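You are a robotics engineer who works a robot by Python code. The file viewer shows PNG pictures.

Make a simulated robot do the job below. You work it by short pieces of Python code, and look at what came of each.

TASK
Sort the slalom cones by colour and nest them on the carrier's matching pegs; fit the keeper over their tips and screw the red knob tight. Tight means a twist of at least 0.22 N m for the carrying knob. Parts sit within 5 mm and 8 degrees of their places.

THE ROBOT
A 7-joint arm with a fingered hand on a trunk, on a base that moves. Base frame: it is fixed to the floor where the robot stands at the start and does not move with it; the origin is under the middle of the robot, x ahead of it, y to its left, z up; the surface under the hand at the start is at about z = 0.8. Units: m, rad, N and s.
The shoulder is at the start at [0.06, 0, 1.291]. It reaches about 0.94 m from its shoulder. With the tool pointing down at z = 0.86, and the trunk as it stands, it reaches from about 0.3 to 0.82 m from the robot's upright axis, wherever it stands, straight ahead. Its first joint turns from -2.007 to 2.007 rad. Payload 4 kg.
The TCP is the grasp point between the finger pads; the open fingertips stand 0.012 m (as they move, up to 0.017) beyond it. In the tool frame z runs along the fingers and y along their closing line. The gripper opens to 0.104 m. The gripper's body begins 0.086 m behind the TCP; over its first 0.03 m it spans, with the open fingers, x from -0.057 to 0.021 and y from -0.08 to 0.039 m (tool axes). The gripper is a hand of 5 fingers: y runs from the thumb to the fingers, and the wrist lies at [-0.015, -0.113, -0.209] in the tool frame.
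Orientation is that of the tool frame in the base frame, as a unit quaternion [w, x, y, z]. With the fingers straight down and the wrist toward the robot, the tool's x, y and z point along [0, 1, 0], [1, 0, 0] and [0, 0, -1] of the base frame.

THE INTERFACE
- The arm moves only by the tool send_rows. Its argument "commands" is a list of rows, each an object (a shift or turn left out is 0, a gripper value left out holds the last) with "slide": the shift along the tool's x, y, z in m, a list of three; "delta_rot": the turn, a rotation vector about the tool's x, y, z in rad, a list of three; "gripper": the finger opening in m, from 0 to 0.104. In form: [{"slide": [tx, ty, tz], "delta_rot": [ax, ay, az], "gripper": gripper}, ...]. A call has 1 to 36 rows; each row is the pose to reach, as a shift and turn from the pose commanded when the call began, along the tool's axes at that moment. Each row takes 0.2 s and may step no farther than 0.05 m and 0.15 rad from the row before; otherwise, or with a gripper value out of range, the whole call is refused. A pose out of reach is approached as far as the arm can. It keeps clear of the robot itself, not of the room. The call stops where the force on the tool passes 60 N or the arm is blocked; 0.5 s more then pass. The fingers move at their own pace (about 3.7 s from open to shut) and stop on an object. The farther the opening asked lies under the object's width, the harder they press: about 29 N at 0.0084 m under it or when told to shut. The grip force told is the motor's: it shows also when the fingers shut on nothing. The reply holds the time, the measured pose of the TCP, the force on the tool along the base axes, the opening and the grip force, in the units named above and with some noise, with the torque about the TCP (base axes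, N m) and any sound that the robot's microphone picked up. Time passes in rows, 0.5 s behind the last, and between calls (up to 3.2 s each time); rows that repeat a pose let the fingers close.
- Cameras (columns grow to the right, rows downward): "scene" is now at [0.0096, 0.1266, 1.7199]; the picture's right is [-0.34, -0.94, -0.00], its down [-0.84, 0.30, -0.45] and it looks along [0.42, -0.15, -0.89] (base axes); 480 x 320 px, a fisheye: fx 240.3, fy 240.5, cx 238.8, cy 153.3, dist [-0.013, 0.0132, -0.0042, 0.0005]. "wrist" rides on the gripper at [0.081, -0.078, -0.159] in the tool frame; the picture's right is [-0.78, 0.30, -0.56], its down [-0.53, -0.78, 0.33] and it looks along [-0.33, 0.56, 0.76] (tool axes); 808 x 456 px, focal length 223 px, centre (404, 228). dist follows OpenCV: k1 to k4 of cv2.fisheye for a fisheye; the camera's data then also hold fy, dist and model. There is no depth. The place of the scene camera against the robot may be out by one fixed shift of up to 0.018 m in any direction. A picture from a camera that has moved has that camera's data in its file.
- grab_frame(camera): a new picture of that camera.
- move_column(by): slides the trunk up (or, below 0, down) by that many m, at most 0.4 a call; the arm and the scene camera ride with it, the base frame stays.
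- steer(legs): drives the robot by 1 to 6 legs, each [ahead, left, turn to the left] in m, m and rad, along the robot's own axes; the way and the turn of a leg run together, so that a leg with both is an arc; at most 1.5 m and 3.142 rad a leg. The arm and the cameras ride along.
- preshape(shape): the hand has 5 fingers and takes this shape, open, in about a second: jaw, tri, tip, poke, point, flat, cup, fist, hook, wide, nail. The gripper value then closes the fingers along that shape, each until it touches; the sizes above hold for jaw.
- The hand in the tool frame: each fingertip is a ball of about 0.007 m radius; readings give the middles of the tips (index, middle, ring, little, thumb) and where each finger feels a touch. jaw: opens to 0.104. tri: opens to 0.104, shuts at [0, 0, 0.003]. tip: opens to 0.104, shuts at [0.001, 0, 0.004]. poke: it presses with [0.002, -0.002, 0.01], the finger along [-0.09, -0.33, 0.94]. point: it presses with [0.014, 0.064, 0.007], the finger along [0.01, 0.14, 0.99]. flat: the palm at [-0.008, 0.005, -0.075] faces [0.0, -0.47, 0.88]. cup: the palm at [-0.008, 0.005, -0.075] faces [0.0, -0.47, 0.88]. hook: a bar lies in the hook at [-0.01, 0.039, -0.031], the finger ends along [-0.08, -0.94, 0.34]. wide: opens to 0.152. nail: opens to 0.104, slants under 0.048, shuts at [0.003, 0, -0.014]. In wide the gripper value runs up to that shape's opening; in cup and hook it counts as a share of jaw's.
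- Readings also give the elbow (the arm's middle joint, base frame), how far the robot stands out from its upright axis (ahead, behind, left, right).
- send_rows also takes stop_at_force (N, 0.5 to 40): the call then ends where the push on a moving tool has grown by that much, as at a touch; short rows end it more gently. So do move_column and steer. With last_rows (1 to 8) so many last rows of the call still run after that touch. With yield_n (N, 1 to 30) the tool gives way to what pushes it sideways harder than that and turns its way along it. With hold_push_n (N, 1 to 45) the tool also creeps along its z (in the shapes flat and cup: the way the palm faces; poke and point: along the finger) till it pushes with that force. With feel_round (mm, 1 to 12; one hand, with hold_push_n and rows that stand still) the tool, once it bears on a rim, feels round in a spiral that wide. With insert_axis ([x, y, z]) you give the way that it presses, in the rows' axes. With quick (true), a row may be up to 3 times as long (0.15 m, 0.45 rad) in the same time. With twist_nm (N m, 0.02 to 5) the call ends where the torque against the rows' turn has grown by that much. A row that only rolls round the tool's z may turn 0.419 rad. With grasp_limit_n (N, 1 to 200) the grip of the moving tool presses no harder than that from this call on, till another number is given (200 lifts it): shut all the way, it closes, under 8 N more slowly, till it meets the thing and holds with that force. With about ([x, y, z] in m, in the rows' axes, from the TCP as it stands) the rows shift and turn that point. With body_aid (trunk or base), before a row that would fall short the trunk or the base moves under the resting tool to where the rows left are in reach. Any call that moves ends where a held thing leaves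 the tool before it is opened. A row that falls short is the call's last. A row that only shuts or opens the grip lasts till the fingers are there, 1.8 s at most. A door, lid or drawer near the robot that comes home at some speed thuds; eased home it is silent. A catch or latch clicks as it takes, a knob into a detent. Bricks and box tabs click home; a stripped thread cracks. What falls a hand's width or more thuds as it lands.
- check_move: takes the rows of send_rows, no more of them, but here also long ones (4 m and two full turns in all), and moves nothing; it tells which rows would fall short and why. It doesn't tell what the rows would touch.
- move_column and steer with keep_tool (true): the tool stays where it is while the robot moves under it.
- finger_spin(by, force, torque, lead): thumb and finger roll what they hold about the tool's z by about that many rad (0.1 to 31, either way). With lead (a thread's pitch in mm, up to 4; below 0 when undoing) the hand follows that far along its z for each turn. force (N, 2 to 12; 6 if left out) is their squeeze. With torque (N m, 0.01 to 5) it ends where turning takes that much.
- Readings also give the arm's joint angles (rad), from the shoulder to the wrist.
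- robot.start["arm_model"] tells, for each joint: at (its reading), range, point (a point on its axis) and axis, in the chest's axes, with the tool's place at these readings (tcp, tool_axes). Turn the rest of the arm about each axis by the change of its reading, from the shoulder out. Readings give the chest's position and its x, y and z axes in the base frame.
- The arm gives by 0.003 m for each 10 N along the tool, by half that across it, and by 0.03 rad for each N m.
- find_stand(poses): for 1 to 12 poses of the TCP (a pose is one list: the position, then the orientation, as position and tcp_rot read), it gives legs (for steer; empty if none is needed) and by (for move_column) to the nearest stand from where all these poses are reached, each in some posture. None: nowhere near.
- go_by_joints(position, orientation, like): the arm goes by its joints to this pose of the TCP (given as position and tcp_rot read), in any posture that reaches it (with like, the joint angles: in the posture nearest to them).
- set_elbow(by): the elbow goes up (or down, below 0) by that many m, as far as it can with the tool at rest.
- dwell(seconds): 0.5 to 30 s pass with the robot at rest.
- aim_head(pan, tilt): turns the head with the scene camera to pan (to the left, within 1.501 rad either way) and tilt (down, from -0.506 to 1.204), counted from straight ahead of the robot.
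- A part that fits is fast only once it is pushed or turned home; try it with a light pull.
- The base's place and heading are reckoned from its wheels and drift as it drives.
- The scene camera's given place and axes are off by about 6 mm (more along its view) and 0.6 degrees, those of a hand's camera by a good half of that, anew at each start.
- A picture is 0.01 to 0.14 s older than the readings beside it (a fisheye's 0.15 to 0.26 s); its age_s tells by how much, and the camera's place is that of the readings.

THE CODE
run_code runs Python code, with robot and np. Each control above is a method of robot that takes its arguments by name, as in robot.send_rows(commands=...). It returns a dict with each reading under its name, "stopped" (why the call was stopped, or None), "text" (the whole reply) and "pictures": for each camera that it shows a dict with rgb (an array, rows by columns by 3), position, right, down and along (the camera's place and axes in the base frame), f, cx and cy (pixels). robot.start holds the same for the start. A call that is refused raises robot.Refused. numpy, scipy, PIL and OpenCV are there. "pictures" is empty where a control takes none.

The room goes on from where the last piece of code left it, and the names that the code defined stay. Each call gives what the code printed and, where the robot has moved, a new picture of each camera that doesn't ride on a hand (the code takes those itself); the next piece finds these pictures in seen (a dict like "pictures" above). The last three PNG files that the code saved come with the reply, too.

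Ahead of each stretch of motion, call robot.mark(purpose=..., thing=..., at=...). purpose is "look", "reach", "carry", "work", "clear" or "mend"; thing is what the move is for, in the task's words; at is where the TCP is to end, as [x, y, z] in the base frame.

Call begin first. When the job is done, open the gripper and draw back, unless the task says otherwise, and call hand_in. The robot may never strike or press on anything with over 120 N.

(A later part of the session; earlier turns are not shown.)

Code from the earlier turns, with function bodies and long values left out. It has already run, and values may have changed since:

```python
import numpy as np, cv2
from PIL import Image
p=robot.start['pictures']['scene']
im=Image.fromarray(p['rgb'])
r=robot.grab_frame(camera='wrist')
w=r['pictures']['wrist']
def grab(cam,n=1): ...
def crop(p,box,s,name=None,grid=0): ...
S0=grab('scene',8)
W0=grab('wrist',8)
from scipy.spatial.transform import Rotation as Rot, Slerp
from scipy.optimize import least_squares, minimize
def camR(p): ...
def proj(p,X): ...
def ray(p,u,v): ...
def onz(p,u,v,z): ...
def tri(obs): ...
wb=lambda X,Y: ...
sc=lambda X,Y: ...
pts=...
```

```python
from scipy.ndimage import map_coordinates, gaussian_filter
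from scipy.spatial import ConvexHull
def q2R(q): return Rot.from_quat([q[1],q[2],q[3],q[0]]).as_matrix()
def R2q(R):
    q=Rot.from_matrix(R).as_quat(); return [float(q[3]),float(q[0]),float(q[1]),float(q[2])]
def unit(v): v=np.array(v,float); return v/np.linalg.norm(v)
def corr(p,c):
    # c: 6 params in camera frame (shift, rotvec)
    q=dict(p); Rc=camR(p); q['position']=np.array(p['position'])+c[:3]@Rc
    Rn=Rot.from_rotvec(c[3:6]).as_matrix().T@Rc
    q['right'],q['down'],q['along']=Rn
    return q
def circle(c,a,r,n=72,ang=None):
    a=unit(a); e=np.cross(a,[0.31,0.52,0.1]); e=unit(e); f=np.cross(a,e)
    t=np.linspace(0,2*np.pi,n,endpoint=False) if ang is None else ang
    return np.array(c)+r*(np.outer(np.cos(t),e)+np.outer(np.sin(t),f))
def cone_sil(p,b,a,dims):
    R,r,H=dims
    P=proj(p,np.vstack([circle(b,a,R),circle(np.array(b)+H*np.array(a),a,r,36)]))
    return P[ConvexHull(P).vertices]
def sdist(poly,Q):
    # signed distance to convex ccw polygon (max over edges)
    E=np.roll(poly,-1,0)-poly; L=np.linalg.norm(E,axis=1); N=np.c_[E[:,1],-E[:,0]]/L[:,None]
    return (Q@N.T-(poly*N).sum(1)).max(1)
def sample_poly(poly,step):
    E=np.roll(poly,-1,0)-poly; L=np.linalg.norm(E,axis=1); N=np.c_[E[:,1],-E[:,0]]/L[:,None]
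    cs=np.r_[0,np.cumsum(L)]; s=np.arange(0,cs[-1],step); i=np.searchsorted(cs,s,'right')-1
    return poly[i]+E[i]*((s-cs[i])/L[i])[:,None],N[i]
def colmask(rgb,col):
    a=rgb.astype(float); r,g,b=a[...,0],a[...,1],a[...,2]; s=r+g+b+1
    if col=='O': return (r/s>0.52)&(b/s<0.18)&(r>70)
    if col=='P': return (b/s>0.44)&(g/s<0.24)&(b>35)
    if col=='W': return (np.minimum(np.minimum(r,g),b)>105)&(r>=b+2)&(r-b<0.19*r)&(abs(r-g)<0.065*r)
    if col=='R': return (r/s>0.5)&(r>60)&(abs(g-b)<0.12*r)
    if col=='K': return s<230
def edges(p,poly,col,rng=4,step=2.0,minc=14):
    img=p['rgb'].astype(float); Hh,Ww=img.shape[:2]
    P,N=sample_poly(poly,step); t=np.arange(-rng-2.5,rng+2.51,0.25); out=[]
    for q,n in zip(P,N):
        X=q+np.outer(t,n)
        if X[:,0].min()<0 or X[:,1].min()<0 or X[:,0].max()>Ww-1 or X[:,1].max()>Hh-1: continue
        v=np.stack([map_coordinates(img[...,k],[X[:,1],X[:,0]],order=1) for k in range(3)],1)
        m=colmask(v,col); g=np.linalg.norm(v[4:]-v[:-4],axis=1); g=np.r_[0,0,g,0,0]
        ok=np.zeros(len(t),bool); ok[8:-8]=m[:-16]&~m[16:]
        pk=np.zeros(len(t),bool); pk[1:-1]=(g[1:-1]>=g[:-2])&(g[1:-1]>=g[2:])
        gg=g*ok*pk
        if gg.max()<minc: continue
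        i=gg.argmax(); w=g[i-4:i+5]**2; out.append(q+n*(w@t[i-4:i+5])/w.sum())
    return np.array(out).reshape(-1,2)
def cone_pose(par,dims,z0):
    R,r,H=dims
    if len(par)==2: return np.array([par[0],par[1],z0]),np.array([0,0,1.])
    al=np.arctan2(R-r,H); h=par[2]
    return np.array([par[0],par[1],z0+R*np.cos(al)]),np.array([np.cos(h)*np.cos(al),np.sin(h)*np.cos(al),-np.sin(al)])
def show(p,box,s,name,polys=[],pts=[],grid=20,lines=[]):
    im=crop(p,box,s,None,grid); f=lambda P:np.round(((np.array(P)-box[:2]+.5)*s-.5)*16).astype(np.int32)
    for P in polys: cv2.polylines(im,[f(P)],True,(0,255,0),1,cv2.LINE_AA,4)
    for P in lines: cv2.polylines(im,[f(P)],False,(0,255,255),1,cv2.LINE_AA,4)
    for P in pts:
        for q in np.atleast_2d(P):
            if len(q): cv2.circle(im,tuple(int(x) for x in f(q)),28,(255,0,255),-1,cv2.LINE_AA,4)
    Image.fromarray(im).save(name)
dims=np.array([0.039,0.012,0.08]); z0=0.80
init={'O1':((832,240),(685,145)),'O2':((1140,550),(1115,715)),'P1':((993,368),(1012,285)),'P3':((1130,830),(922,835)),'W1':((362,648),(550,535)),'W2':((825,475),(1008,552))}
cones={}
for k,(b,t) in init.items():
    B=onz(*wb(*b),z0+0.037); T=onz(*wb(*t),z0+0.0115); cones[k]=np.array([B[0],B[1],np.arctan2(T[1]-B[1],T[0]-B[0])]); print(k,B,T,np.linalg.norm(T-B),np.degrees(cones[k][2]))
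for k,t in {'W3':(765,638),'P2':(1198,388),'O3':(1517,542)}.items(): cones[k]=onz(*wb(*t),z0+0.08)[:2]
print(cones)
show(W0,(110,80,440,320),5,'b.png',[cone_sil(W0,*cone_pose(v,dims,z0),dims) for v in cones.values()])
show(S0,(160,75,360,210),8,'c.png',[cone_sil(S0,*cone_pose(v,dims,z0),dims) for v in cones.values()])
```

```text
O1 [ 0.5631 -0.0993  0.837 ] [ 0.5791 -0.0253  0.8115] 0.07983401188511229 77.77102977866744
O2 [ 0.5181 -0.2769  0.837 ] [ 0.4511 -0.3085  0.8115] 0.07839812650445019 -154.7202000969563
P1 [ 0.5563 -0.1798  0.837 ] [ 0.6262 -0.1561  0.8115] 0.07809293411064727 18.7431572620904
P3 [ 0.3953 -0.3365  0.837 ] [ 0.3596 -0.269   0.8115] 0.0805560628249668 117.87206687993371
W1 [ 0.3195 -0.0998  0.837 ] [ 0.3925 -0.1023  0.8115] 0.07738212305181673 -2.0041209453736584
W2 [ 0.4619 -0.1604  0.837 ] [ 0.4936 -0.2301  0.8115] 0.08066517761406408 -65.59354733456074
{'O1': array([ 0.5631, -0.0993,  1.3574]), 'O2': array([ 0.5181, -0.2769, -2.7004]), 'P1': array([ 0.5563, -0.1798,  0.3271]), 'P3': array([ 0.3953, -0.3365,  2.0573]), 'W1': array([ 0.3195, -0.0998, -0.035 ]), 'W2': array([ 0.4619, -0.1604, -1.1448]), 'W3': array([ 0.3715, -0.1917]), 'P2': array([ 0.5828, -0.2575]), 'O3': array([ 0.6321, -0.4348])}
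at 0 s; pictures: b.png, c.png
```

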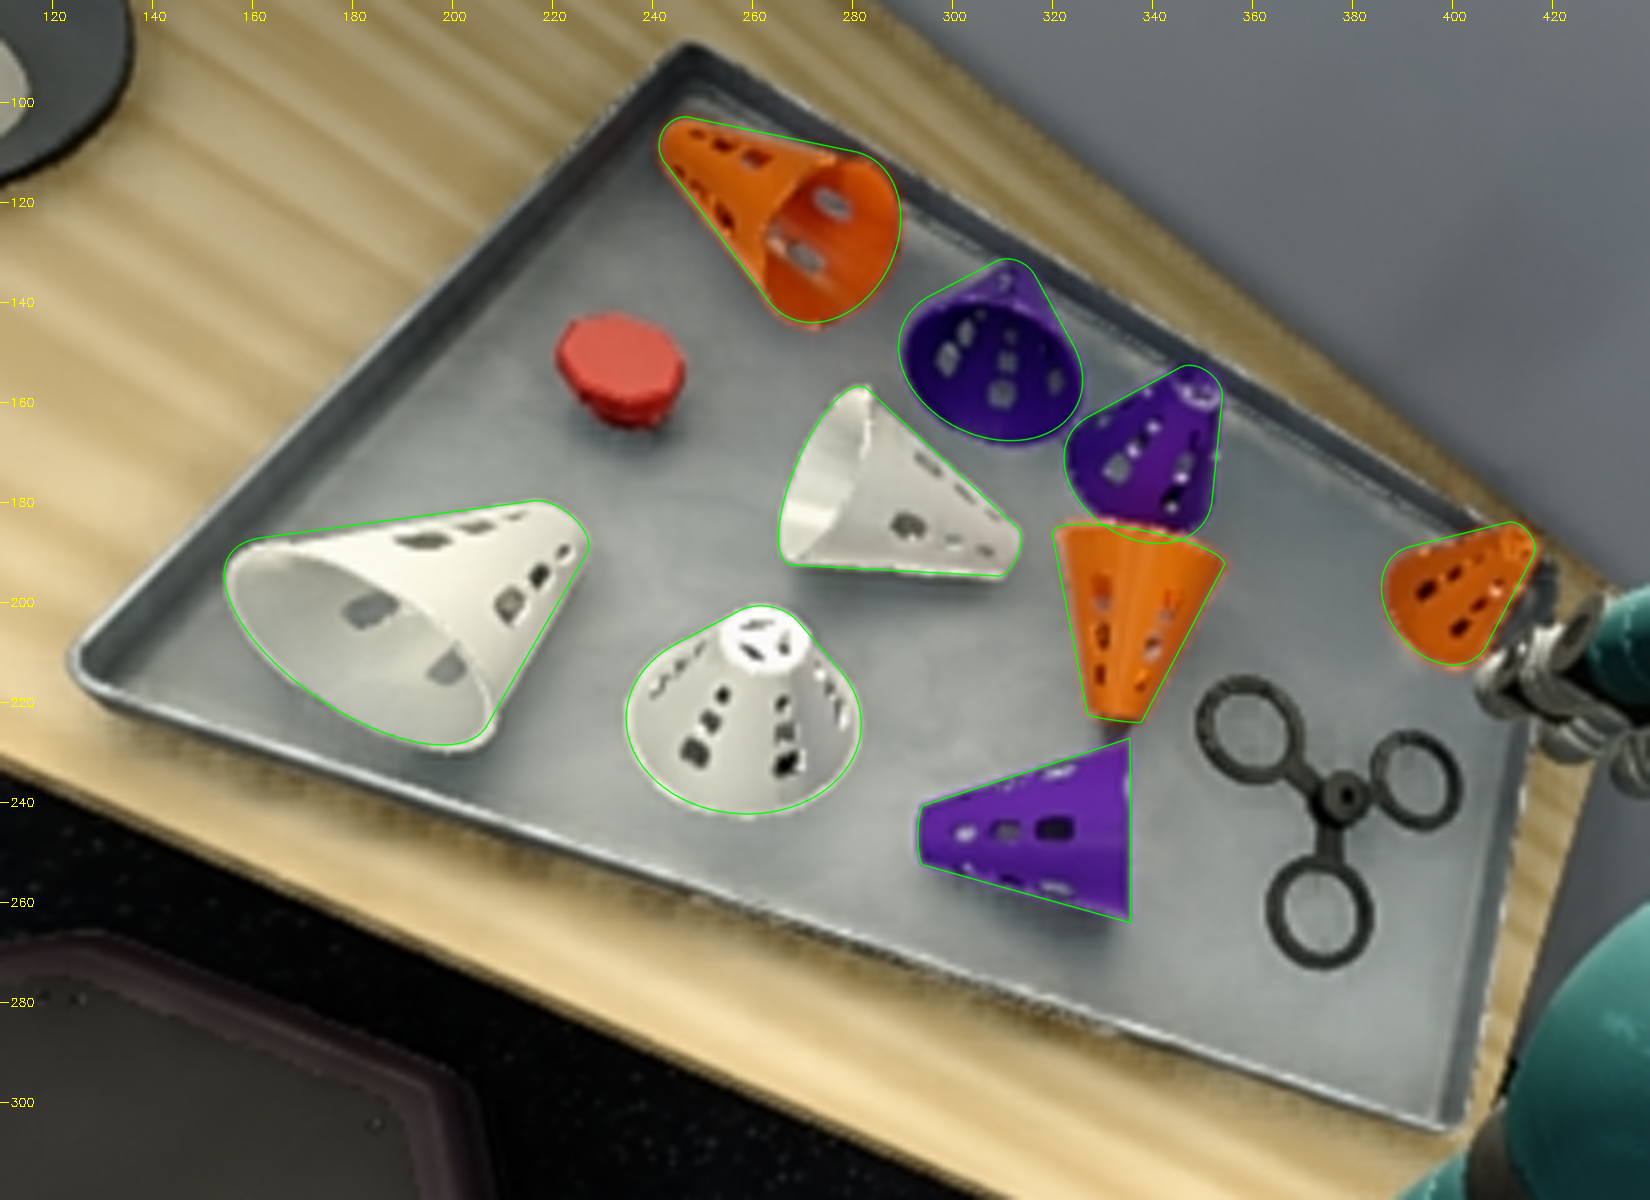

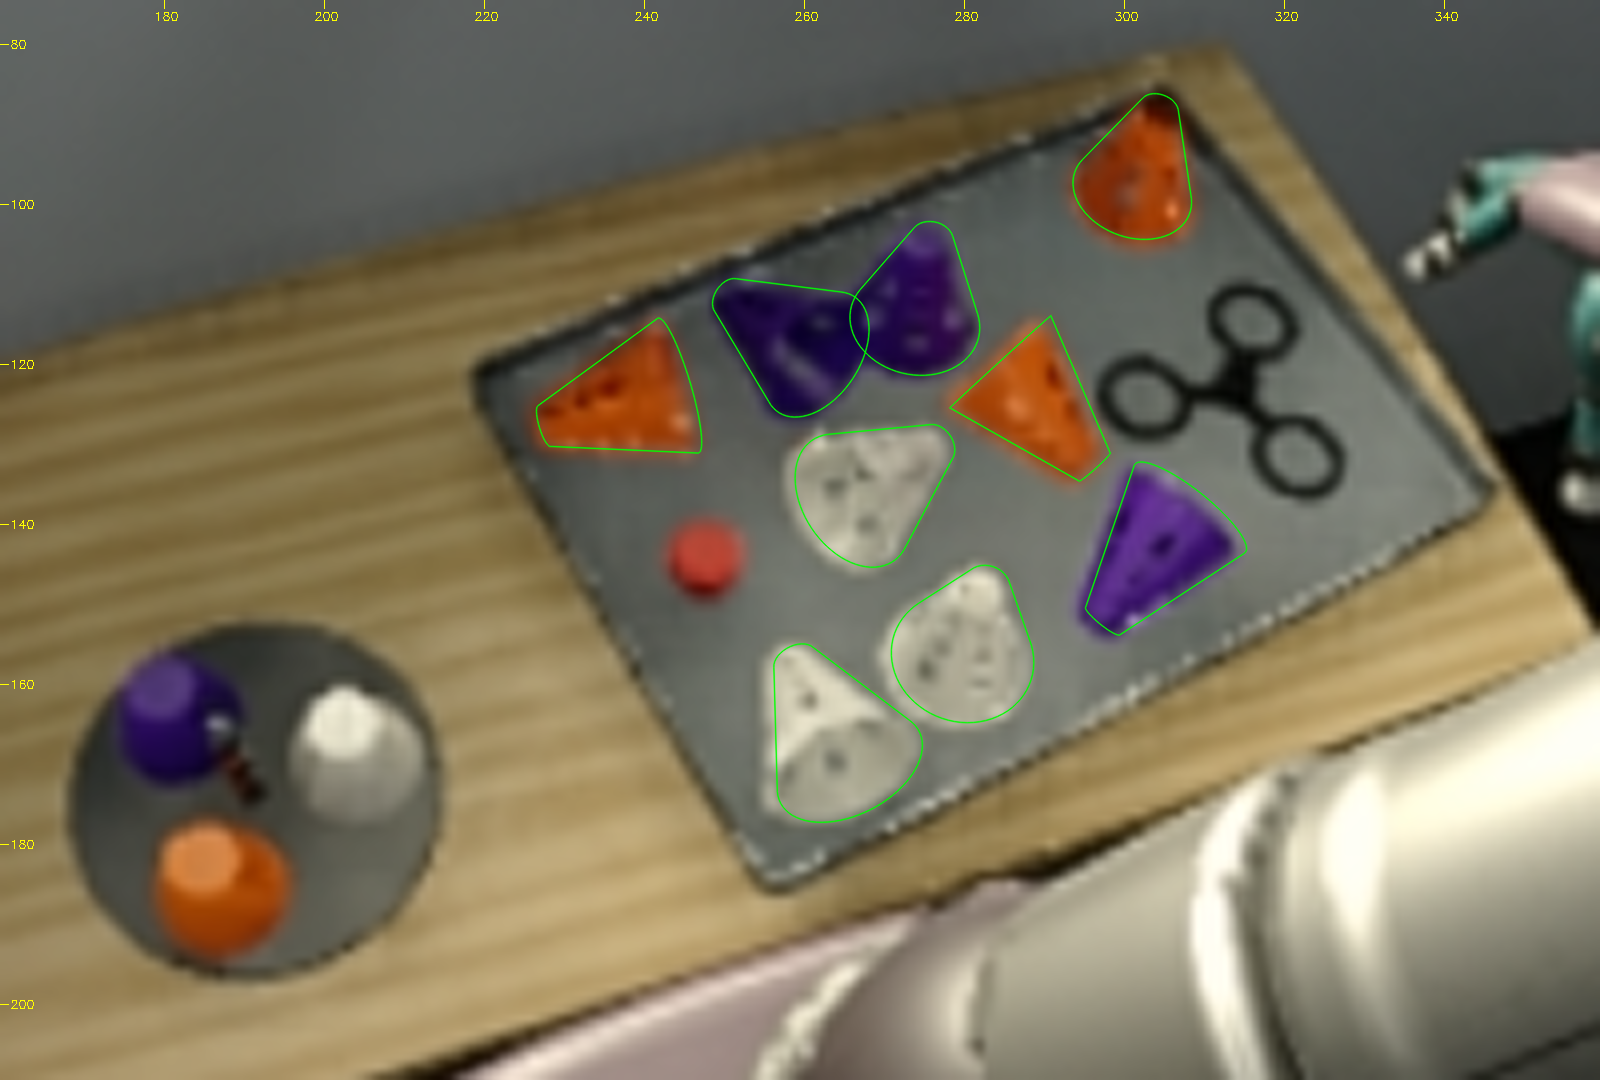

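```python
cw=np.zeros(6); cs=np.zeros(6)
def C(p): return corr(p,cs if p.get('model')=='fisheye' else cw)
def bundle(views,names,iters=3,rng=3):
    global cw,cs,dims,z0
    for it in range(iters):
        E=[]
        for p,nm in views:
            for k in (nm or names):
                e=edges(p,cone_sil(C(p),*cone_pose(cones[k],dims,z0),dims),k[0],rng=2 if p.get('model') else rng)
                if len(e)>3: E.append((p,k,e))
        def unpack(x):
            d={};i=18
            for k in names: n=len(cones[k]); d[k]=x[i:i+n]; i+=n
            return x[:6],x[6:12],x[12:15],x[15],x[16:18],d
        def f(x):
            a,b,dm,z,bias,d=unpack(x); res=[a[:3]/0.004,a[3:]/0.006,b[:3]/0.012,b[3:]/0.01,[(z-0.802)/0.01],bias/0.3]
            for p,k,e in E:
                fe=bool(p.get('model'))
                res.append((sdist(cone_sil(corr(p,b if fe else a),*cone_pose(d[k],dm,z),dm),e)-bias[int(fe)])/0.7)
            return np.concatenate(res)
        x0=np.r_[cw,cs,dims,z0,0,0,np.concatenate([cones[k] for k in names])]
        s=least_squares(f,x0,loss='soft_l1',x_scale=0.01,max_nfev=15)
        cw,cs,dims,z0,bias,d=unpack(s.x); cones.update(d)
    print('rms',np.sqrt(np.mean(s.fun[15:]**2))*.7,'n',len(s.fun),'\ncw',cw,'\ncs',cs,'\ndims',dims,'z0',z0,'bias',bias)
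    for k in names: print(k,cones[k])
import time; t=time.time()
bundle([(W0,None),(S0,None)],list(cones),2); print(time.time()-t)
s3=lambda X,Y:(C(S0),X/3-.5,Y/3-.5)
for n,(X,Y) in {'farL':(62,520),'farM':(480,353),'farR':(938,242),'nearR':(1078,460),'nearM':(600,630),'nearL':(70,768)}.items(): print(n,onz(*s3(X,Y),z0-0.002))
w2=lambda X,Y:(C(W0),X/2-.5,Y/2-.5)
for n,(X,Y) in {'far1':(368,0),'far2':(700,265),'far3':(865,395),'near1':(0,372),'near2':(400,545),'near3':(720,686)}.items(): print(n,onz(*w2(X,Y),z0-0.002))
wb=lambda X,Y:(C(W0),110+X/5-.5,80+Y/5-.5)
sc=lambda X,Y:(C(S0),160+X/8-.5,75+Y/8-.5)
for k,(a,b) in pts.items(): print(k,*tri([wb(*a),sc(*b)]))
print('white peg',*tri([(C(W0),490/8-.5,528/8-.5),sc(343,722)]))
print('purple peg',*tri([(C(W0),215/8-.5,62/8-.5),sc(160,688)]))
print('orange peg',onz(*sc(200,858),0.855)); print('disc',onz(*sc(256,800),0.808),onz(*sc(68,800),0.808),onz(*sc(443,800),0.808))
for z in(0.9,0.92,0.94):print('post',onz(*sc(218,725),z))
print('wall/floor',onz(*s3(1045,388),0),onz(*s3(1070,380),0))
print('shelf',onz(*s3(255,42),1.2),onz(*s3(255,42),1.4))
crop(S0,(300,0,480,180),6,'a.png',20)
```

```text
rms 0.6465769253847836 n 697 
cw [-0.0007 -0.0005 -0.0002  0.0028  0.0031  0.0056] 
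cs [ 0.0069  0.0001 -0.0021  0.0038 -0.0029 -0.0059] 
dims [0.0395 0.0124 0.082 ] z0 0.8014473092232012 bias [-0.5372 -0.2564]
O1 [ 0.5657 -0.1008  1.3592]
O2 [ 0.5243 -0.2777 -2.7267]
P1 [ 0.5564 -0.1827  0.3116]
P3 [ 0.3983 -0.3361  2.0525]
W1 [ 0.321  -0.1006 -0.0257]
W2 [ 0.4645 -0.1594 -1.1531]
W3 [ 0.373 -0.193]
P2 [ 0.5873 -0.2572]
O3 [ 0.6352 -0.4382]
4.407010555267334
farL [0.7544 1.2045 0.7994]
farM [0.7671 0.2642 0.7994]
farR [ 0.7407 -0.5692  0.7994]
nearR [ 0.2622 -0.5714  0.7994]
nearM [0.2667 0.1932 0.7994]
nearL [0.2695 1.1784 0.7994]
far1 [0.7496 0.2289 0.7994]
far2 [ 0.7436 -0.2161  0.7994]
far3 [ 0.7424 -0.5466  0.7994]
near1 [0.2567 0.0704 0.7994]
near2 [ 0.2555 -0.169   0.7994]
near3 [ 0.2518 -0.4837  0.7994]
trayFL [ 0.6224 -0.      0.8261] [array([-0.2, -0. ]), array([ 0. , -0.1])]
trayNL [ 0.2816 -0.0488  0.8236] [array([-1.7,  2.2]), array([-0.4, -0.8])]
trayNR [ 0.3477 -0.5313  0.8365] [array([-0.3, -0.1]), array([ 0.2, -0.1])]
knob [ 0.4628 -0.0808  0.8354] [array([-0. , -0.2]), array([0.1, 0. ])]
Wtip [ 0.3738 -0.1907  0.8812] [array([-0.2,  0.1]), array([ 0. , -0.1])]
Ptip [ 0.5885 -0.2573  0.8793] [array([ 0.1, -0.2]), array([0. , 0.1])]
Otip [ 0.6249 -0.4312  0.8913] [array([ 0.1, -0.2]), array([0. , 0.1])]
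ringA [ 0.4855 -0.3655  0.8133] [array([ 0.1, -0.3]), array([0.1, 0.2])]
ringB [ 0.5149 -0.4582  0.812 ] [array([-0. , -0.2]), array([0.1, 0.1])]
ringC [ 0.4204 -0.4371  0.8129] [array([-0.2, -0.1]), array([ 0.1, -0. ])]
hub [ 0.4776 -0.4233  0.8154] [array([-1. ,  0.7]), array([ 0. , -0.6])]
white peg [0.4209 0.1271 0.857 ] [array([ 0.4, -0.7]), array([0.1, 0.2])]
purple peg [0.4721 0.2118 0.855 ] [array([ 0. , -0.3]), array([0.1, 0.1])]
orange peg [0.3762 0.2145 0.855 ]
disc [0.418  0.1831 0.808 ] [0.4506 0.2801 0.808 ] [0.3861 0.0905 0.808 ]
post [0.4198 0.1845 0.9   ]
post [0.4097 0.183  0.92  ]
post [0.3997 0.1814 0.94  ]
wall/floor [ 0.7359 -1.2032  0.    ] [ 0.7342 -1.3082  0.    ]
shelf [1.3744 0.5533 1.2   ] [0.85   0.3874 1.4   ]
at 0 s; pictures: a.png
```

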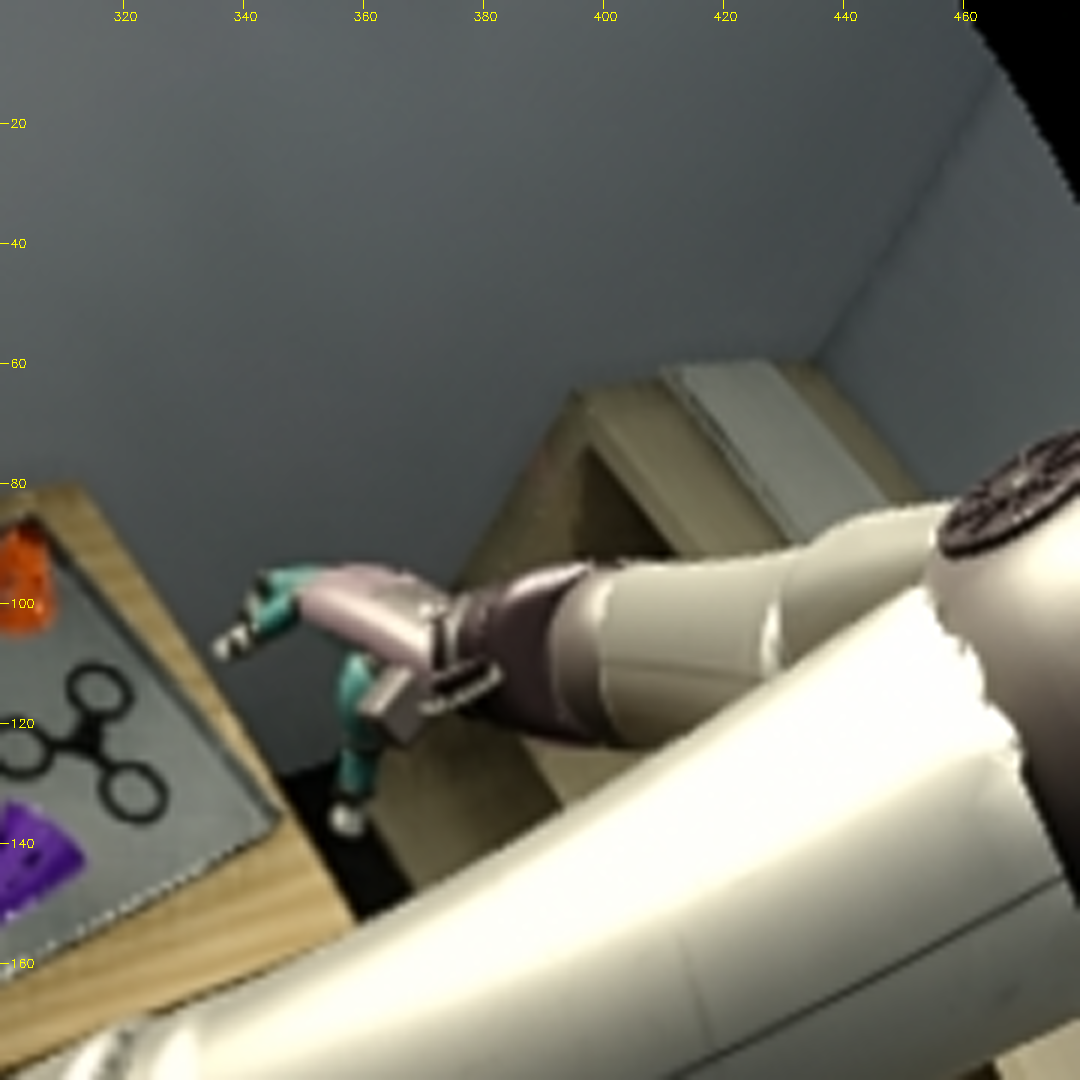

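```python
AM=robot.start['arm_model']; QA=np.array(AM['at']); QR=np.array(AM['range']); JP=np.array(AM['point']); JA=np.array([unit(a) for a in AM['axis']])
TCP0=np.array(AM['tcp']); TR0=Rot.from_matrix(np.array(AM['tool_axes']).T).as_matrix()
chest=np.array(robot.start['chest position'])
def rod(a,t):
    K=np.array([[0,-a[2],a[1]],[a[2],0,-a[0]],[-a[1],a[0],0]]); return np.eye(3)+np.sin(t)*K+(1-np.cos(t))*K@K
def fk(q):
    R=np.eye(3); t=chest.copy(); P=[];A=[]
    for i in range(7):
        P.append(R@JP[i]+t); A.append(R@JA[i]); Ri=rod(JA[i],q[i]-QA[i]); t=t+R@(JP[i]-Ri@JP[i]); R=R@Ri
    return R@TCP0+t,R@TR0,np.array(P),np.array(A)
def rv(R): return Rot.from_matrix(R).as_rotvec()
def ik(p,R,q,n=40,null=0.0):
    q=np.array(q,float); mid=QR.mean(1); half=(QR[:,1]-QR[:,0])/2
    for it in range(n):
        pp,RR,P,A=fk(q); e=np.r_[p-pp,0.3*rv(R@RR.T)]
        J=np.vstack([np.cross(A,pp-P).T,0.3*A.T]); Ji=J.T@np.linalg.inv(J@J.T+1e-4*np.eye(6)); dq=Ji@e
        if null and it<n//2: dq+=(np.eye(7)-Ji@J)@(-null*((q-mid)/half)**5)
        elif np.linalg.norm(e)<1e-4: break
        dq*=min(1,0.3/np.abs(dq).max()); q=np.clip(q+dq,QR[:,0],QR[:,1])
    pp,RR,P,A=fk(q); return q,np.linalg.norm(np.r_[p-pp,0.3*rv(R@RR.T)])
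def margin(q): return np.minimum(q-QR[:,0],QR[:,1]-q).min()
def seg(a,b,r0,r1=None,n=5):
    r1=r0 if r1 is None else r1; t=np.linspace(0,1,n)[:,None]
    return np.c_[np.array(a)*(1-t)+np.array(b)*t,r0*(1-t)+r1*t]
TO=np.array([[0.006,0.059,0.003],[-0.011,0.059,0.004],[-0.028,0.06,0],[-0.043,0.057,-0.019],[0,-0.06,0.002]])
TS=np.array([[0.006,0.007,0.004],[-0.011,0.007,0.004],[-0.027,0.008,0],[-0.042,0.01,-0.012],[0,-0.008,0.003]])
def tips(w): return TS+(TO-TS)*w/0.104
MCP=np.array([[0.012,0.022,-0.072],[-0.008,0.022,-0.072],[-0.028,0.018,-0.074],[-0.047,0.008,-0.078]])
def hand(w):
    T=tips(w); F=[]
    for i in range(4):
        d=T[i]-MCP[i]; L=np.linalg.norm(d); n=unit([0,d[2],-d[1]]); h=np.sqrt(max(0.046**2-(L/2)**2,1e-6)); k=(T[i]+MCP[i])/2+h*n
        F+=[seg(MCP[i],k,0.011,0.01),seg(k,T[i],0.01,0.007)]
    k=np.array([0,(T[4][1]-0.062)/2+0.003,-0.05])
    F+=[seg(k,T[4],0.011,0.0075),seg([0,-0.038,-0.1],k,0.017,0.011)]
    B=[seg([x,0.018,-0.08],[0.6*(x+.015)-.015,-0.04,-0.125],0.017,0.022) for x in(0.007,-0.017,-0.041)]
    B+=[seg([-0.015,-0.05,-0.135],[-0.015,-0.113,-0.209],0.036,0.05),np.array([[0.085,-0.085,-0.168,0.026]]),seg([0.085,-0.085,-0.168],[0,-0.08,-0.16],0.012)]
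    return np.vstack(F),np.vstack(B)
def sd_cone(X,b,a,dm):
    R,r,H=dm; d=X-b; h=d@a; rho=np.linalg.norm(d-np.outer(h,a),axis=1); Q=np.c_[rho,h]
    def ds(A,B):
        A=np.array(A);B=np.array(B); t=np.clip((Q-A)@(B-A)/((B-A)@(B-A)),0,1); return np.linalg.norm(Q-A-np.outer(t,B-A),axis=1)
    D=np.minimum(np.minimum(ds((0,0),(R,0)),ds((R,0),(r,H))),ds((r,H),(0,H)))
    return np.where((h>0)&(h<H)&(rho<R+(r-R)*h/H),-D,D)
tray=np.array([[0.622,0.0],[0.280,-0.047],[0.350,-0.54],[0.692,-0.493]])
pegs={'W':np.array([0.421,0.127]),'P':np.array([0.472,0.212]),'O':np.array([0.374,0.2135])}; ctr=np.array([0.4223,0.184]); zd=0.808; zpost=0.905
knob=np.array([0.463,-0.081]); stack={'O':0,'W':0,'P':0}; pitch=0.007
def clear(S,present,stk=None):
    X=S[:,:3]; r=S[:,3]; out={}; stk=stk or stack
    for k in present: out[k]=(sd_cone(X,*cone_pose(cones[k],dims,z0),dims)-r).min()
    up=np.array([0,0,1.])
    out['floor']=np.where(X[:,0]>0.255,X[:,2]-z0,np.hypot(0.255-X[:,0],np.maximum(X[:,2]-z0,0))).__sub__(r).min()
    out['wall']=(0.742-X[:,0]-r).min()
    d=[]
    for i in range(4):
        A=tray[i];B=tray[(i+1)%4]; t=np.clip((X[:,:2]-A)@(B-A)/((B-A)@(B-A)),0,1)
        d.append((np.hypot(np.linalg.norm(X[:,:2]-A-np.outer(t,B-A),axis=1),np.maximum(X[:,2]-0.822,0))-0.005-r).min())
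    out['rim']=min(d)
    out['knob']=(sd_cone(X,np.r_[knob,z0],up,(0.02,0.02,0.035))-r).min()
    out['disc']=(sd_cone(X,np.r_[ctr,0.79],up,(0.1,0.1,zd-0.79))-r).min()
    out['post']=(sd_cone(X,np.r_[ctr,zd],up,(0.007,0.007,zpost-zd))-r).min()
    for k in pegs:
        if stk[k] is None: continue
        out['peg'+k]=(sd_cone(X,np.r_[pegs[k],zd+pitch*max(stk[k]-1,0)],up,dims if stk[k] else (0.035,0.019,0.048))-r).min()
    return out
def place_s(S,p,R): return np.c_[S[:,:3]@R.T+p,S[:,3]]
def worst(c,n=3): return ' '.join(f'{k}:{v*1000:.0f}' for k,v in sorted(c.items(),key=lambda kv:kv[1])[:n])
def drawS(p,S):
    out=[]
    for s in S: out.append(proj(p,circle(s[:3],s[:3]-p['position'],s[3],16)))
    return out
p0=np.array(robot.start['position']); R0=q2R(robot.start['tcp_rot'])
F,B=hand(0.104)
show(S0,(320,60,420,160),9,'a.png',drawS(C(S0),place_s(np.vstack([F,B]),p0,R0)))
show(W0,(330,150,600,400),4,'b.png',drawS(C(W0),place_s(F,p0,R0)))
print(fk(robot.start['joint angles'])[0],p0)
```

```text
[ 0.2834 -0.3496  1.1331] [ 0.2833 -0.351   1.1324]
at 0 s; pictures: a.png, b.png
```

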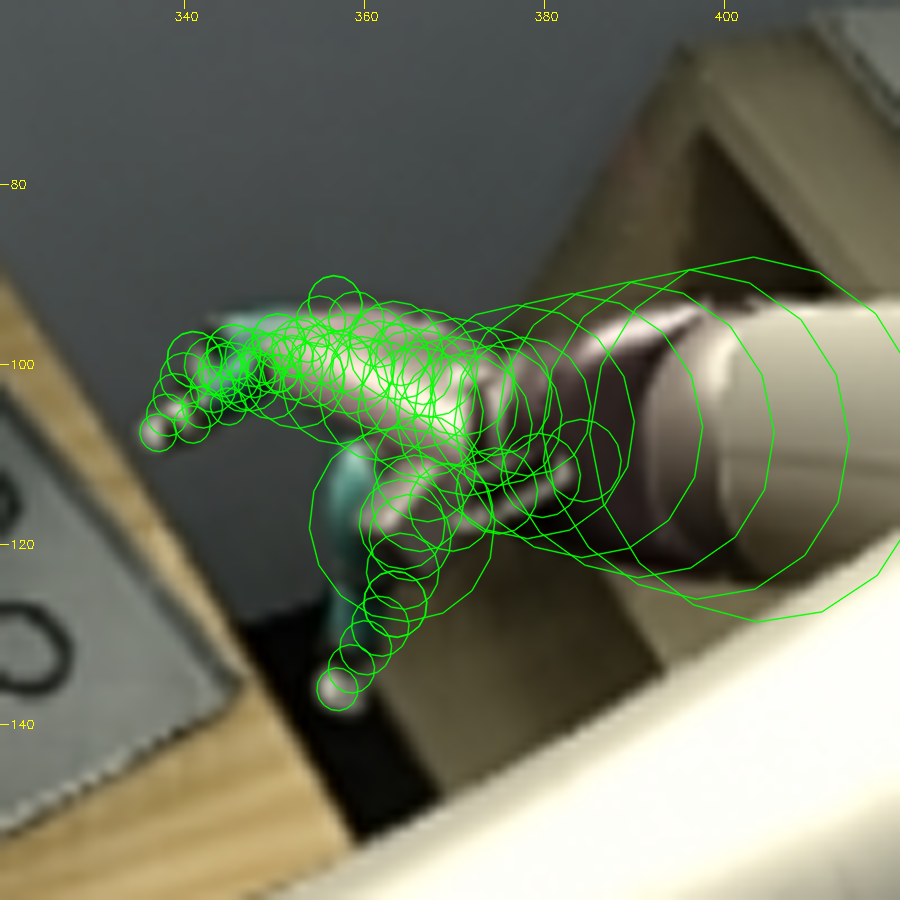

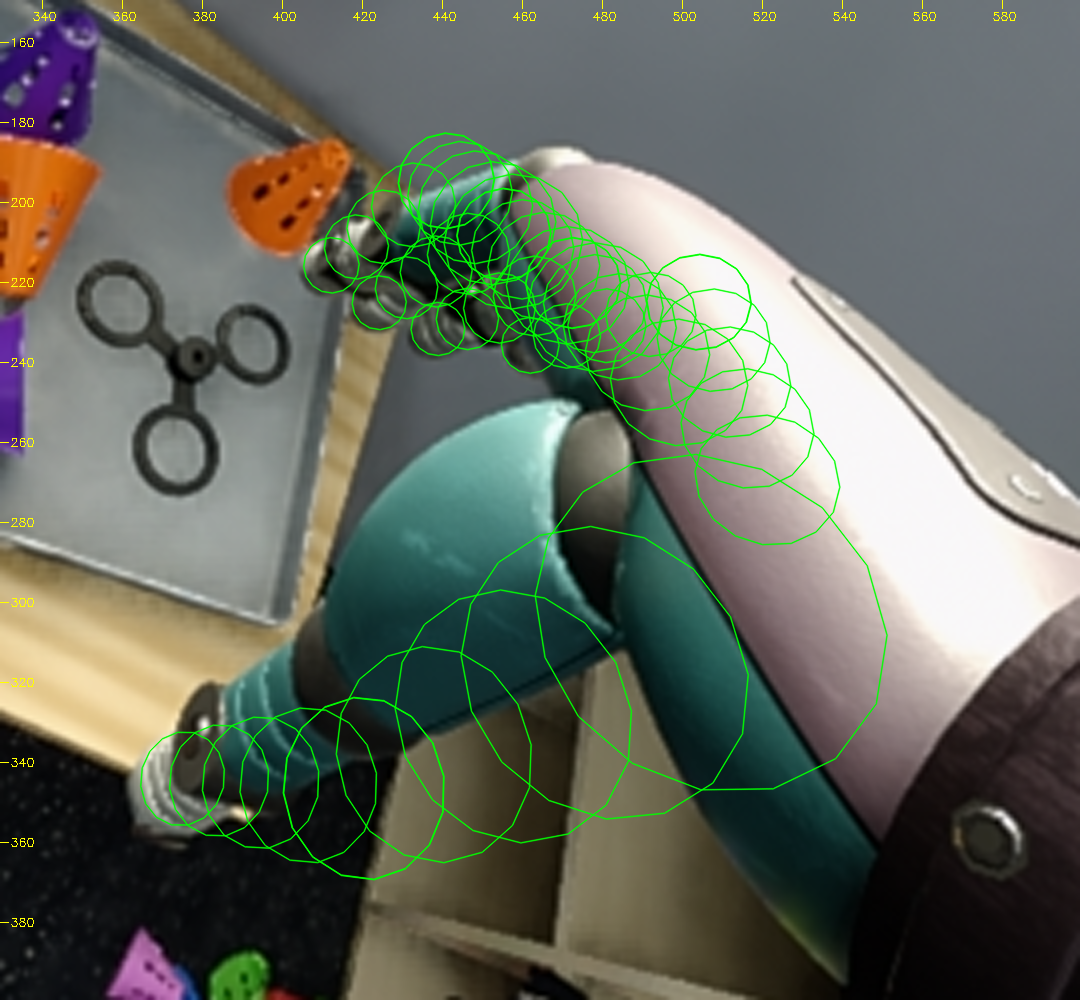

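```python
MCP=np.array([[0.012,0.036,-0.068],[-0.008,0.036,-0.068],[-0.028,0.032,-0.070],[-0.047,0.022,-0.074]])
def hand(w):
    T=tips(w); F=[]
    for i in range(4):
        d=T[i]-MCP[i]; L=np.linalg.norm(d); n=unit([0,d[2],-d[1]]); h=np.sqrt(max((0.041 if i<3 else 0.035)**2-(L/2)**2,1e-6)); k=(T[i]+MCP[i])/2+h*n
        F+=[seg(MCP[i],k,0.011,0.009),seg(k,T[i],0.009,0.007)]
    k=np.array([0.002,T[4][1]*0.4-0.026,-0.048])
    F+=[seg(k,T[4],0.011,0.008),seg([0.002,-0.022,-0.08],k,0.016,0.012)]
    B=[seg([x,0.025,-0.078],[0.6*(x+.015)-.015,-0.04,-0.12],0.016,0.022) for x in(0.007,-0.017,-0.041)]
    B+=[seg([-0.015,-0.05,-0.13],[-0.015,-0.113,-0.209],0.034,0.046),np.array([[0.085,-0.085,-0.168,0.024]]),seg([0.085,-0.085,-0.168],[0,-0.08,-0.16],0.012)]
    return np.vstack(F),np.vstack(B)
def rad(s): return dims[0]+(dims[1]-dims[0])*s/dims[2]
def inhand(s,phi,yawx=0.011):
    # cone base and axis in the tool frame for a side grasp
    rho=rad(s)+0.0074; y=unit([-yawx,2*rho,0.001]); a=np.array([np.sin(phi),0,-np.cos(phi)]); a=unit(a-y*(a@y))
    c=np.array([-yawx/2,0,0.005]); return c-s*a,a,y
def frame(a,y): y=unit(y-a*(a@y)); return np.c_[a,y,np.cross(a,y)]
def grasp_lying(k,s,phi,roll=0,yawx=0.011):
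    b,a=cone_pose(cones[k],dims,z0); y=rod(a,roll)@unit(np.cross(a,[0,0,1.]))
    bt,at,yt=inhand(s,phi,yawx); R=frame(a,y)@frame(at,yt).T
    return b-R@bt,R
def place_side(col,n,s,phi,head,yawx=0.011,dz=0):
    bt,at,yt=inhand(s,phi,yawx); a=np.array([0,0,1.]); y=np.array([np.sin(head),-np.cos(head),0]); R=frame(a,y)@frame(at,yt).T
    return np.r_[pegs[col],zd+pitch*n+dz]-R@bt,R
def down(head): # tool z down, tool y along heading
    y=np.array([np.cos(head),np.sin(head),0]); z=np.array([0,0,-1.]); return np.c_[np.cross(y,z),y,z]
D=np.radians
order=['O3','O2','O1','W3','W1','W2','P2','P3','P1']
q0=np.array(robot.start['joint angles'])
rng=np.random.default_rng(0)
def iks(p,R,n=12):
    out=[]
    for i in range(n):
        q,e=ik(p,R,QR.mean(1)+rng.uniform(-.7,.7,7)*(QR[:,1]-QR[:,0])/2,60,0.3)
        if e<1e-3: out.append(q)
    return sorted(out,key=lambda q:-margin(q))
for i,k in enumerate(order):
    if len(cones[k])==2: continue
    pres=order[i+1:]
    for phi in (60,68,75):
        for roll in (-15,0,15):
            s=0.045; p,R=grasp_lying(k,s,D(phi),D(roll)); F,B=hand(2*rad(s)+0.02)
            sol=iks(p,R,4) if roll==0 else []
            print(k,phi,roll,'F',worst(clear(place_s(F,p,R),pres)),'| B',worst(clear(place_s(B,p,R),pres)),np.round(sol[0],2) if sol else '')
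```

```text
O2 60 -15 F P3:-10 floor:7 W2:29 | B P3:-11 rim:22 floor:28 
O2 60 0 F P3:-4 floor:4 W2:20 | B P3:-10 rim:36 floor:50 [ 0.74  1.71 -0.43  0.79  1.18  1.56  2.4 ]
O2 60 15 F floor:-5 P3:0 W2:12 | B P3:-6 floor:43 rim:53 
O2 68 -15 F P3:-3 floor:7 W2:29 | B P3:-2 rim:47 floor:52 
O2 68 0 F P3:4 floor:6 W2:19 | B P3:-0 floor:60 rim:62 [ 0.64  1.7  -0.58  0.81 -1.88 -1.57 -0.65]
O2 68 15 F floor:-3 P3:9 W2:10 | B P3:5 floor:53 W3:62 
O2 75 -15 F P3:5 floor:7 W2:27 | B P3:8 rim:63 floor:71 
O2 75 0 F floor:8 P3:12 W2:17 | B P3:9 floor:68 W2:80 [ 0.55  1.72 -0.74  0.81 -1.8  -1.61 -0.55]
O2 75 15 F floor:-1 W2:8 P3:17 | B P3:15 W2:59 floor:60 
O1 60 -15 F rim:-3 floor:7 knob:47 | B pegW:19 disc:22 floor:28 
O1 60 0 F rim:-12 floor:4 knob:48 | B rim:26 pegP:48 floor:50 [-0.26  1.48 -0.03  1.39 -1.74  0.82  1.63]
O1 60 15 F rim:-11 floor:-5 knob:52 | B rim:18 floor:43 pegP:75 
O1 68 -15 F rim:-0 floor:7 knob:47 | B pegW:21 rim:38 disc:46 
O1 68 0 F rim:-8 floor:6 knob:48 | B rim:35 floor:60 pegW:63 [-0.5   1.49 -0.41  1.47  1.52 -0.41 -1.25]
O1 68 15 F rim:-12 floor:-3 knob:52 | B rim:27 floor:53 wall:95 
O1 75 -15 F rim:1 floor:7 knob:47 | B pegW:30 rim:45 post:56 
O1 75 0 F rim:-5 floor:8 knob:48 | B rim:42 floor:68 pegW:75 [-0.18  1.38 -0.06  1.52  1.12 -0.6  -1.16]
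O1 75 15 F rim:-13 floor:-1 knob:52 | B rim:35 floor:60 wall:98 
W1 60 -15 F floor:7 rim:8 W2:22 | B rim:16 knob:22 floor:28 
W1 60 0 F floor:4 rim:11 W2:16 | B knob:27 rim:32 W2:34 [-0.41  1.58 -0.52  1.38  0.02  1.    1.3 ]
W1 60 15 F floor:-5 W2:11 rim:17 | B W2:19 knob:33 floor:43 
W1 68 -15 F floor:7 rim:8 W2:26 | B knob:32 rim:39 floor:52 
W1 68 0 F floor:6 rim:11 W2:19 | B knob:38 W2:40 rim:56 [-0.2   1.43 -0.22  1.51 -0.47  0.88  1.71]
W1 68 15 F floor:-3 W2:14 rim:17 | B W2:23 knob:44 floor:53 
W1 75 -15 F floor:7 rim:8 W2:29 | B knob:41 rim:59 W2:63 
W1 75 0 F floor:8 rim:11 W2:22 | B W2:45 knob:47 floor:68 [-0.75  1.71 -0.86  1.62  0.74  0.81  0.97]
W1 75 15 F floor:-1 rim:17 W2:18 | B W2:27 knob:53 floor:60 
W2 60 -15 F P1:7 floor:7 P2:11 | B P2:-10 rim:3 wall:15 
W2 60 0 F floor:4 P1:20 P2:24 | B P2:10 rim:35 P1:48 
W2 60 15 F floor:-5 P1:25 P2:36 | B P2:34 floor:43 P3:45 
W2 68 -15 F floor:7 P1:9 P2:19 | B P2:4 wall:23 P1:26 
W2 68 0 F floor:6 P1:20 P2:32 | B P2:23 P1:49 rim:59 [ 0.39  1.83 -0.2   0.34  0.04  1.8   1.88]
W2 68 15 F floor:-3 P1:25 P3:41 | B P2:46 P3:47 floor:53 
W2 75 -15 F floor:7 P1:10 P2:27 | B P2:17 P1:27 wall:31 
W2 75 0 F floor:8 P1:20 P2:39 | B P2:34 P1:51 floor:68 [ 0.51  1.71  0.35  0.6  -0.56  1.64  2.13]
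W2 75 15 F floor:-1 P1:25 P3:40 | B P3:51 P2:56 floor:60 
P3 60 -15 F rim:0 floor:7 knob:136 | B rim:37 floor:53 knob:156 
P3 60 0 F floor:4 rim:9 knob:133 | B rim:47 floor:50 knob:141 [ 0.91  1.46 -0.06  1.89 -0.64 -1.13 -1.28]
P3 60 15 F floor:-5 rim:15 P1:126 | B floor:43 rim:57 knob:127 
P3 68 -15 F rim:3 floor:7 knob:139 | B rim:47 floor:63 knob:163 
P3 68 0 F floor:6 rim:9 knob:134 | B rim:57 floor:60 knob:146 [ 0.82  1.41 -0.15  1.88 -0.73 -1.05 -1.01]
P3 68 15 F floor:-3 rim:15 P1:126 | B floor:53 rim:67 knob:131 
P3 75 -15 F rim:5 floor:7 knob:142 | B rim:55 floor:71 knob:169 
P3 75 0 F floor:8 rim:10 knob:136 | B rim:66 floor:68 knob:152 [ 0.9   1.36 -0.09  1.85 -0.89 -0.88 -0.88]
P3 75 15 F floor:-1 rim:15 P1:126 | B floor:60 rim:76 knob:136 
P1 60 -15 F rim:2 floor:7 wall:60 | B wall:-1 floor:28 rim:34 
P1 60 0 F rim:-7 floor:4 wall:57 | B wall:-17 rim:32 floor:50 
P1 60 15 F rim:-12 floor:-5 wall:56 | B wall:-34 rim:26 floor:43 
P1 68 -15 F rim:5 floor:7 wall:65 | B wall:11 rim:40 floor:52 
P1 68 0 F rim:-2 floor:6 wall:62 | B wall:-8 rim:38 floor:60 [-0.24  1.95 -1.28  0.53  0.62  1.25  0.88]
P1 68 15 F rim:-11 floor:-3 wall:61 | B wall:-26 rim:32 floor:53 
P1 75 -15 F rim:7 floor:7 wall:71 | B wall:23 rim:46 floor:71 
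P1 75 0 F rim:2 floor:8 wall:67 | B wall:3 rim:44 floor:68 [-0.32  1.87 -1.15  0.75  0.58  1.04  0.88]
P1 75 15 F rim:-6 floor:-1 wall:66 | B wall:-16 rim:37 floor:60
at 0 s; pictures: none, as the robot has not moved
```

```python
for col,stk in (('O',{'O':None,'W':0,'P':0}),('W',{'O':3,'W':None,'P':0}),('P',{'O':3,'W':3,'P':None})):
    for phi in (68,75):
        for head in range(-150,181,30):
            s=0.045; p,R=place_side(col,1,s,D(phi),D(head),dz=0.003); F,B=hand(2*rad(s)+0.016)
            cf=clear(place_s(F,p,R),[],stk); cb=clear(place_s(B,p,R),[],stk)
            if min(min(cf.values()),min(cb.values()))<-0.008: continue
            sol=iks(p,R,4)
            print(col,phi,head,'F',worst(cf),'| B',worst(cb),np.round(sol[0],2) if sol else '')
```

```text
O 68 -120 F post:1 pegP:23 disc:29 | B disc:47 floor:49 pegP:49 
O 68 -90 F post:18 pegP:30 disc:30 | B floor:49 disc:55 pegP:95 
O 68 -60 F disc:30 floor:35 post:39 | B floor:49 disc:60 post:107 [-0.89  1.85  0.2   0.67 -0.68  1.98 -2.16]
O 68 -30 F disc:29 floor:35 post:49 | B floor:49 disc:59 post:106 [-1.11  1.69  0.05  1.13 -0.84  1.61 -2.15]
O 68 0 F disc:29 post:30 floor:35 | B floor:49 disc:53 post:97 [-1.3   1.64 -0.04  1.52 -1.17  1.32 -1.94]
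O 68 30 F post:12 pegW:25 disc:29 | B disc:45 floor:49 pegW:74 [-1.29  1.71 -0.05  1.8   1.35 -1.39  1.58]
O 68 60 F post:-0 pegW:4 disc:29 | B pegW:32 disc:42 floor:49 [ 0.97  2.26  0.45  1.92 -1.11 -1.26  0.03]
O 68 120 F post:-5 pegW:2 pegP:4 | B pegW:-4 post:-0 pegP:33 [ 0.39  1.69  0.29  1.58  1.33  1.05 -2.  ]
O 75 -120 F post:1 pegP:19 disc:25 | B disc:36 floor:38 pegP:45 
O 75 -90 F post:18 disc:26 pegP:30 | B floor:38 disc:47 pegP:92 
O 75 -60 F disc:26 floor:31 post:39 | B floor:38 disc:52 post:112 
O 75 -30 F disc:25 floor:31 post:51 | B floor:38 disc:51 post:111 [-1.16  1.77 -0.02  1.04 -0.8   1.69 -2.12]
O 75 0 F disc:25 floor:31 post:32 | B floor:38 disc:44 post:102 [-1.27  1.71 -0.    1.44  1.93 -1.46  1.29]
O 75 30 F post:14 pegW:24 disc:25 | B disc:34 floor:38 pegW:70 [-1.2   1.78  0.02  1.72  1.31 -1.57  1.62]
O 75 60 F pegW:0 post:1 disc:25 | B pegW:28 disc:31 floor:38 [-1.47  2.01 -0.3   1.84  1.05 -1.54  2.04]
W 68 -120 F pegO:-8 post:-5 pegP:2 | B pegP:-4 post:-0 pegO:23 
W 68 0 F post:1 pegO:10 disc:29 | B pegO:39 disc:47 floor:49 [-0.96  1.66  0.04  1.67  1.59 -1.4   1.39]
W 68 30 F post:18 pegO:22 disc:31 | B floor:49 disc:56 rim:81 [-1.33  1.84 -0.28  1.88 -1.87  1.2  -1.29]
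W 68 60 F disc:30 pegO:33 floor:35 | B floor:49 rim:57 disc:61 [ 0.84  1.96  0.37  1.9  -1.04 -1.32  0.37]
W 68 90 F disc:29 floor:35 post:49 | B rim:39 floor:49 disc:60 [ 0.64  1.71  0.24  1.72 -1.44 -1.14  0.87]
W 68 120 F disc:29 post:31 floor:35 | B knob:32 rim:36 floor:49 [ 0.62  1.71  0.37  1.4   0.95  1.07 -1.71]
W 68 150 F post:12 pegP:26 disc:29 | B rim:39 disc:45 floor:49 [-0.16  1.81 -0.54  0.99 -1.56 -1.89  1.47]
W 68 180 F post:0 pegP:5 disc:29 | B pegP:33 disc:42 rim:45 [ 0.15  1.97  0.66  0.47  0.07  1.88 -1.29]
W 75 0 F post:1 pegO:8 disc:25 | B disc:37 pegO:37 floor:38 [-1.15  1.74 -0.11  1.59 -1.35  1.32 -1.7 ]
W 75 30 F post:18 pegO:22 disc:27 | B floor:38 disc:47 rim:77 [-1.25  1.89 -0.22  1.8   1.29 -1.37  1.87]
W 75 60 F disc:26 floor:31 pegO:32 | B floor:38 rim:47 disc:52 [ 1.06  2.09  0.41  1.82 -1.29 -1.18  0.43]
W 75 90 F disc:25 floor:31 post:51 | B rim:19 floor:38 disc:51 [ 0.83  1.84  0.36  1.64 -1.69 -1.05  0.99]
W 75 120 F disc:25 floor:31 post:33 | B knob:10 rim:20 floor:38 [ 0.77  1.85  0.54  1.31  0.67  1.07 -1.5 ]
W 75 150 F post:14 disc:25 pegP:25 | B rim:20 disc:34 knob:37 [ 0.55  1.97  0.78  0.86  0.13  1.49 -1.15]
W 75 180 F pegP:1 post:1 disc:25 | B rim:20 pegP:29 disc:31 
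P 68 -120 F disc:29 post:31 pegO:32 | B wall:22 floor:49 disc:53 
P 68 -90 F post:12 pegO:16 disc:29 | B disc:45 floor:49 pegO:66 
P 68 -60 F pegO:-8 post:1 disc:29 | B pegO:24 disc:42 floor:49 
P 68 120 F post:1 pegW:10 disc:29 | B pegW:38 knob:43 rim:44 [ 0.22  1.68  0.2   1.28  1.4   1.2  -1.73]
P 68 150 F post:17 pegW:23 disc:31 | B rim:45 floor:49 disc:55 [ 0.38  2.03  1.05  0.74 -0.06  1.37 -1.03]
P 68 180 F disc:30 pegW:33 floor:35 | B wall:17 floor:49 disc:61 
P 75 -120 F disc:25 floor:31 pegO:32 | B wall:20 floor:38 disc:44 
P 75 -90 F post:14 pegO:15 disc:25 | B disc:34 floor:38 pegO:62 
P 75 120 F post:1 pegW:9 disc:25 | B rim:18 knob:19 pegW:36 [ 0.38  1.8   0.41  1.19  1.12  1.15 -1.58]
P 75 150 F post:17 pegW:22 disc:27 | B rim:19 floor:38 disc:47 [ 0.32  2.13  1.2   0.58 -0.14  1.52 -0.95]
P 75 180 F disc:26 floor:31 pegW:33 | B wall:12 floor:38 disc:52
at 0 s; pictures: none, as the robot has not moved
```

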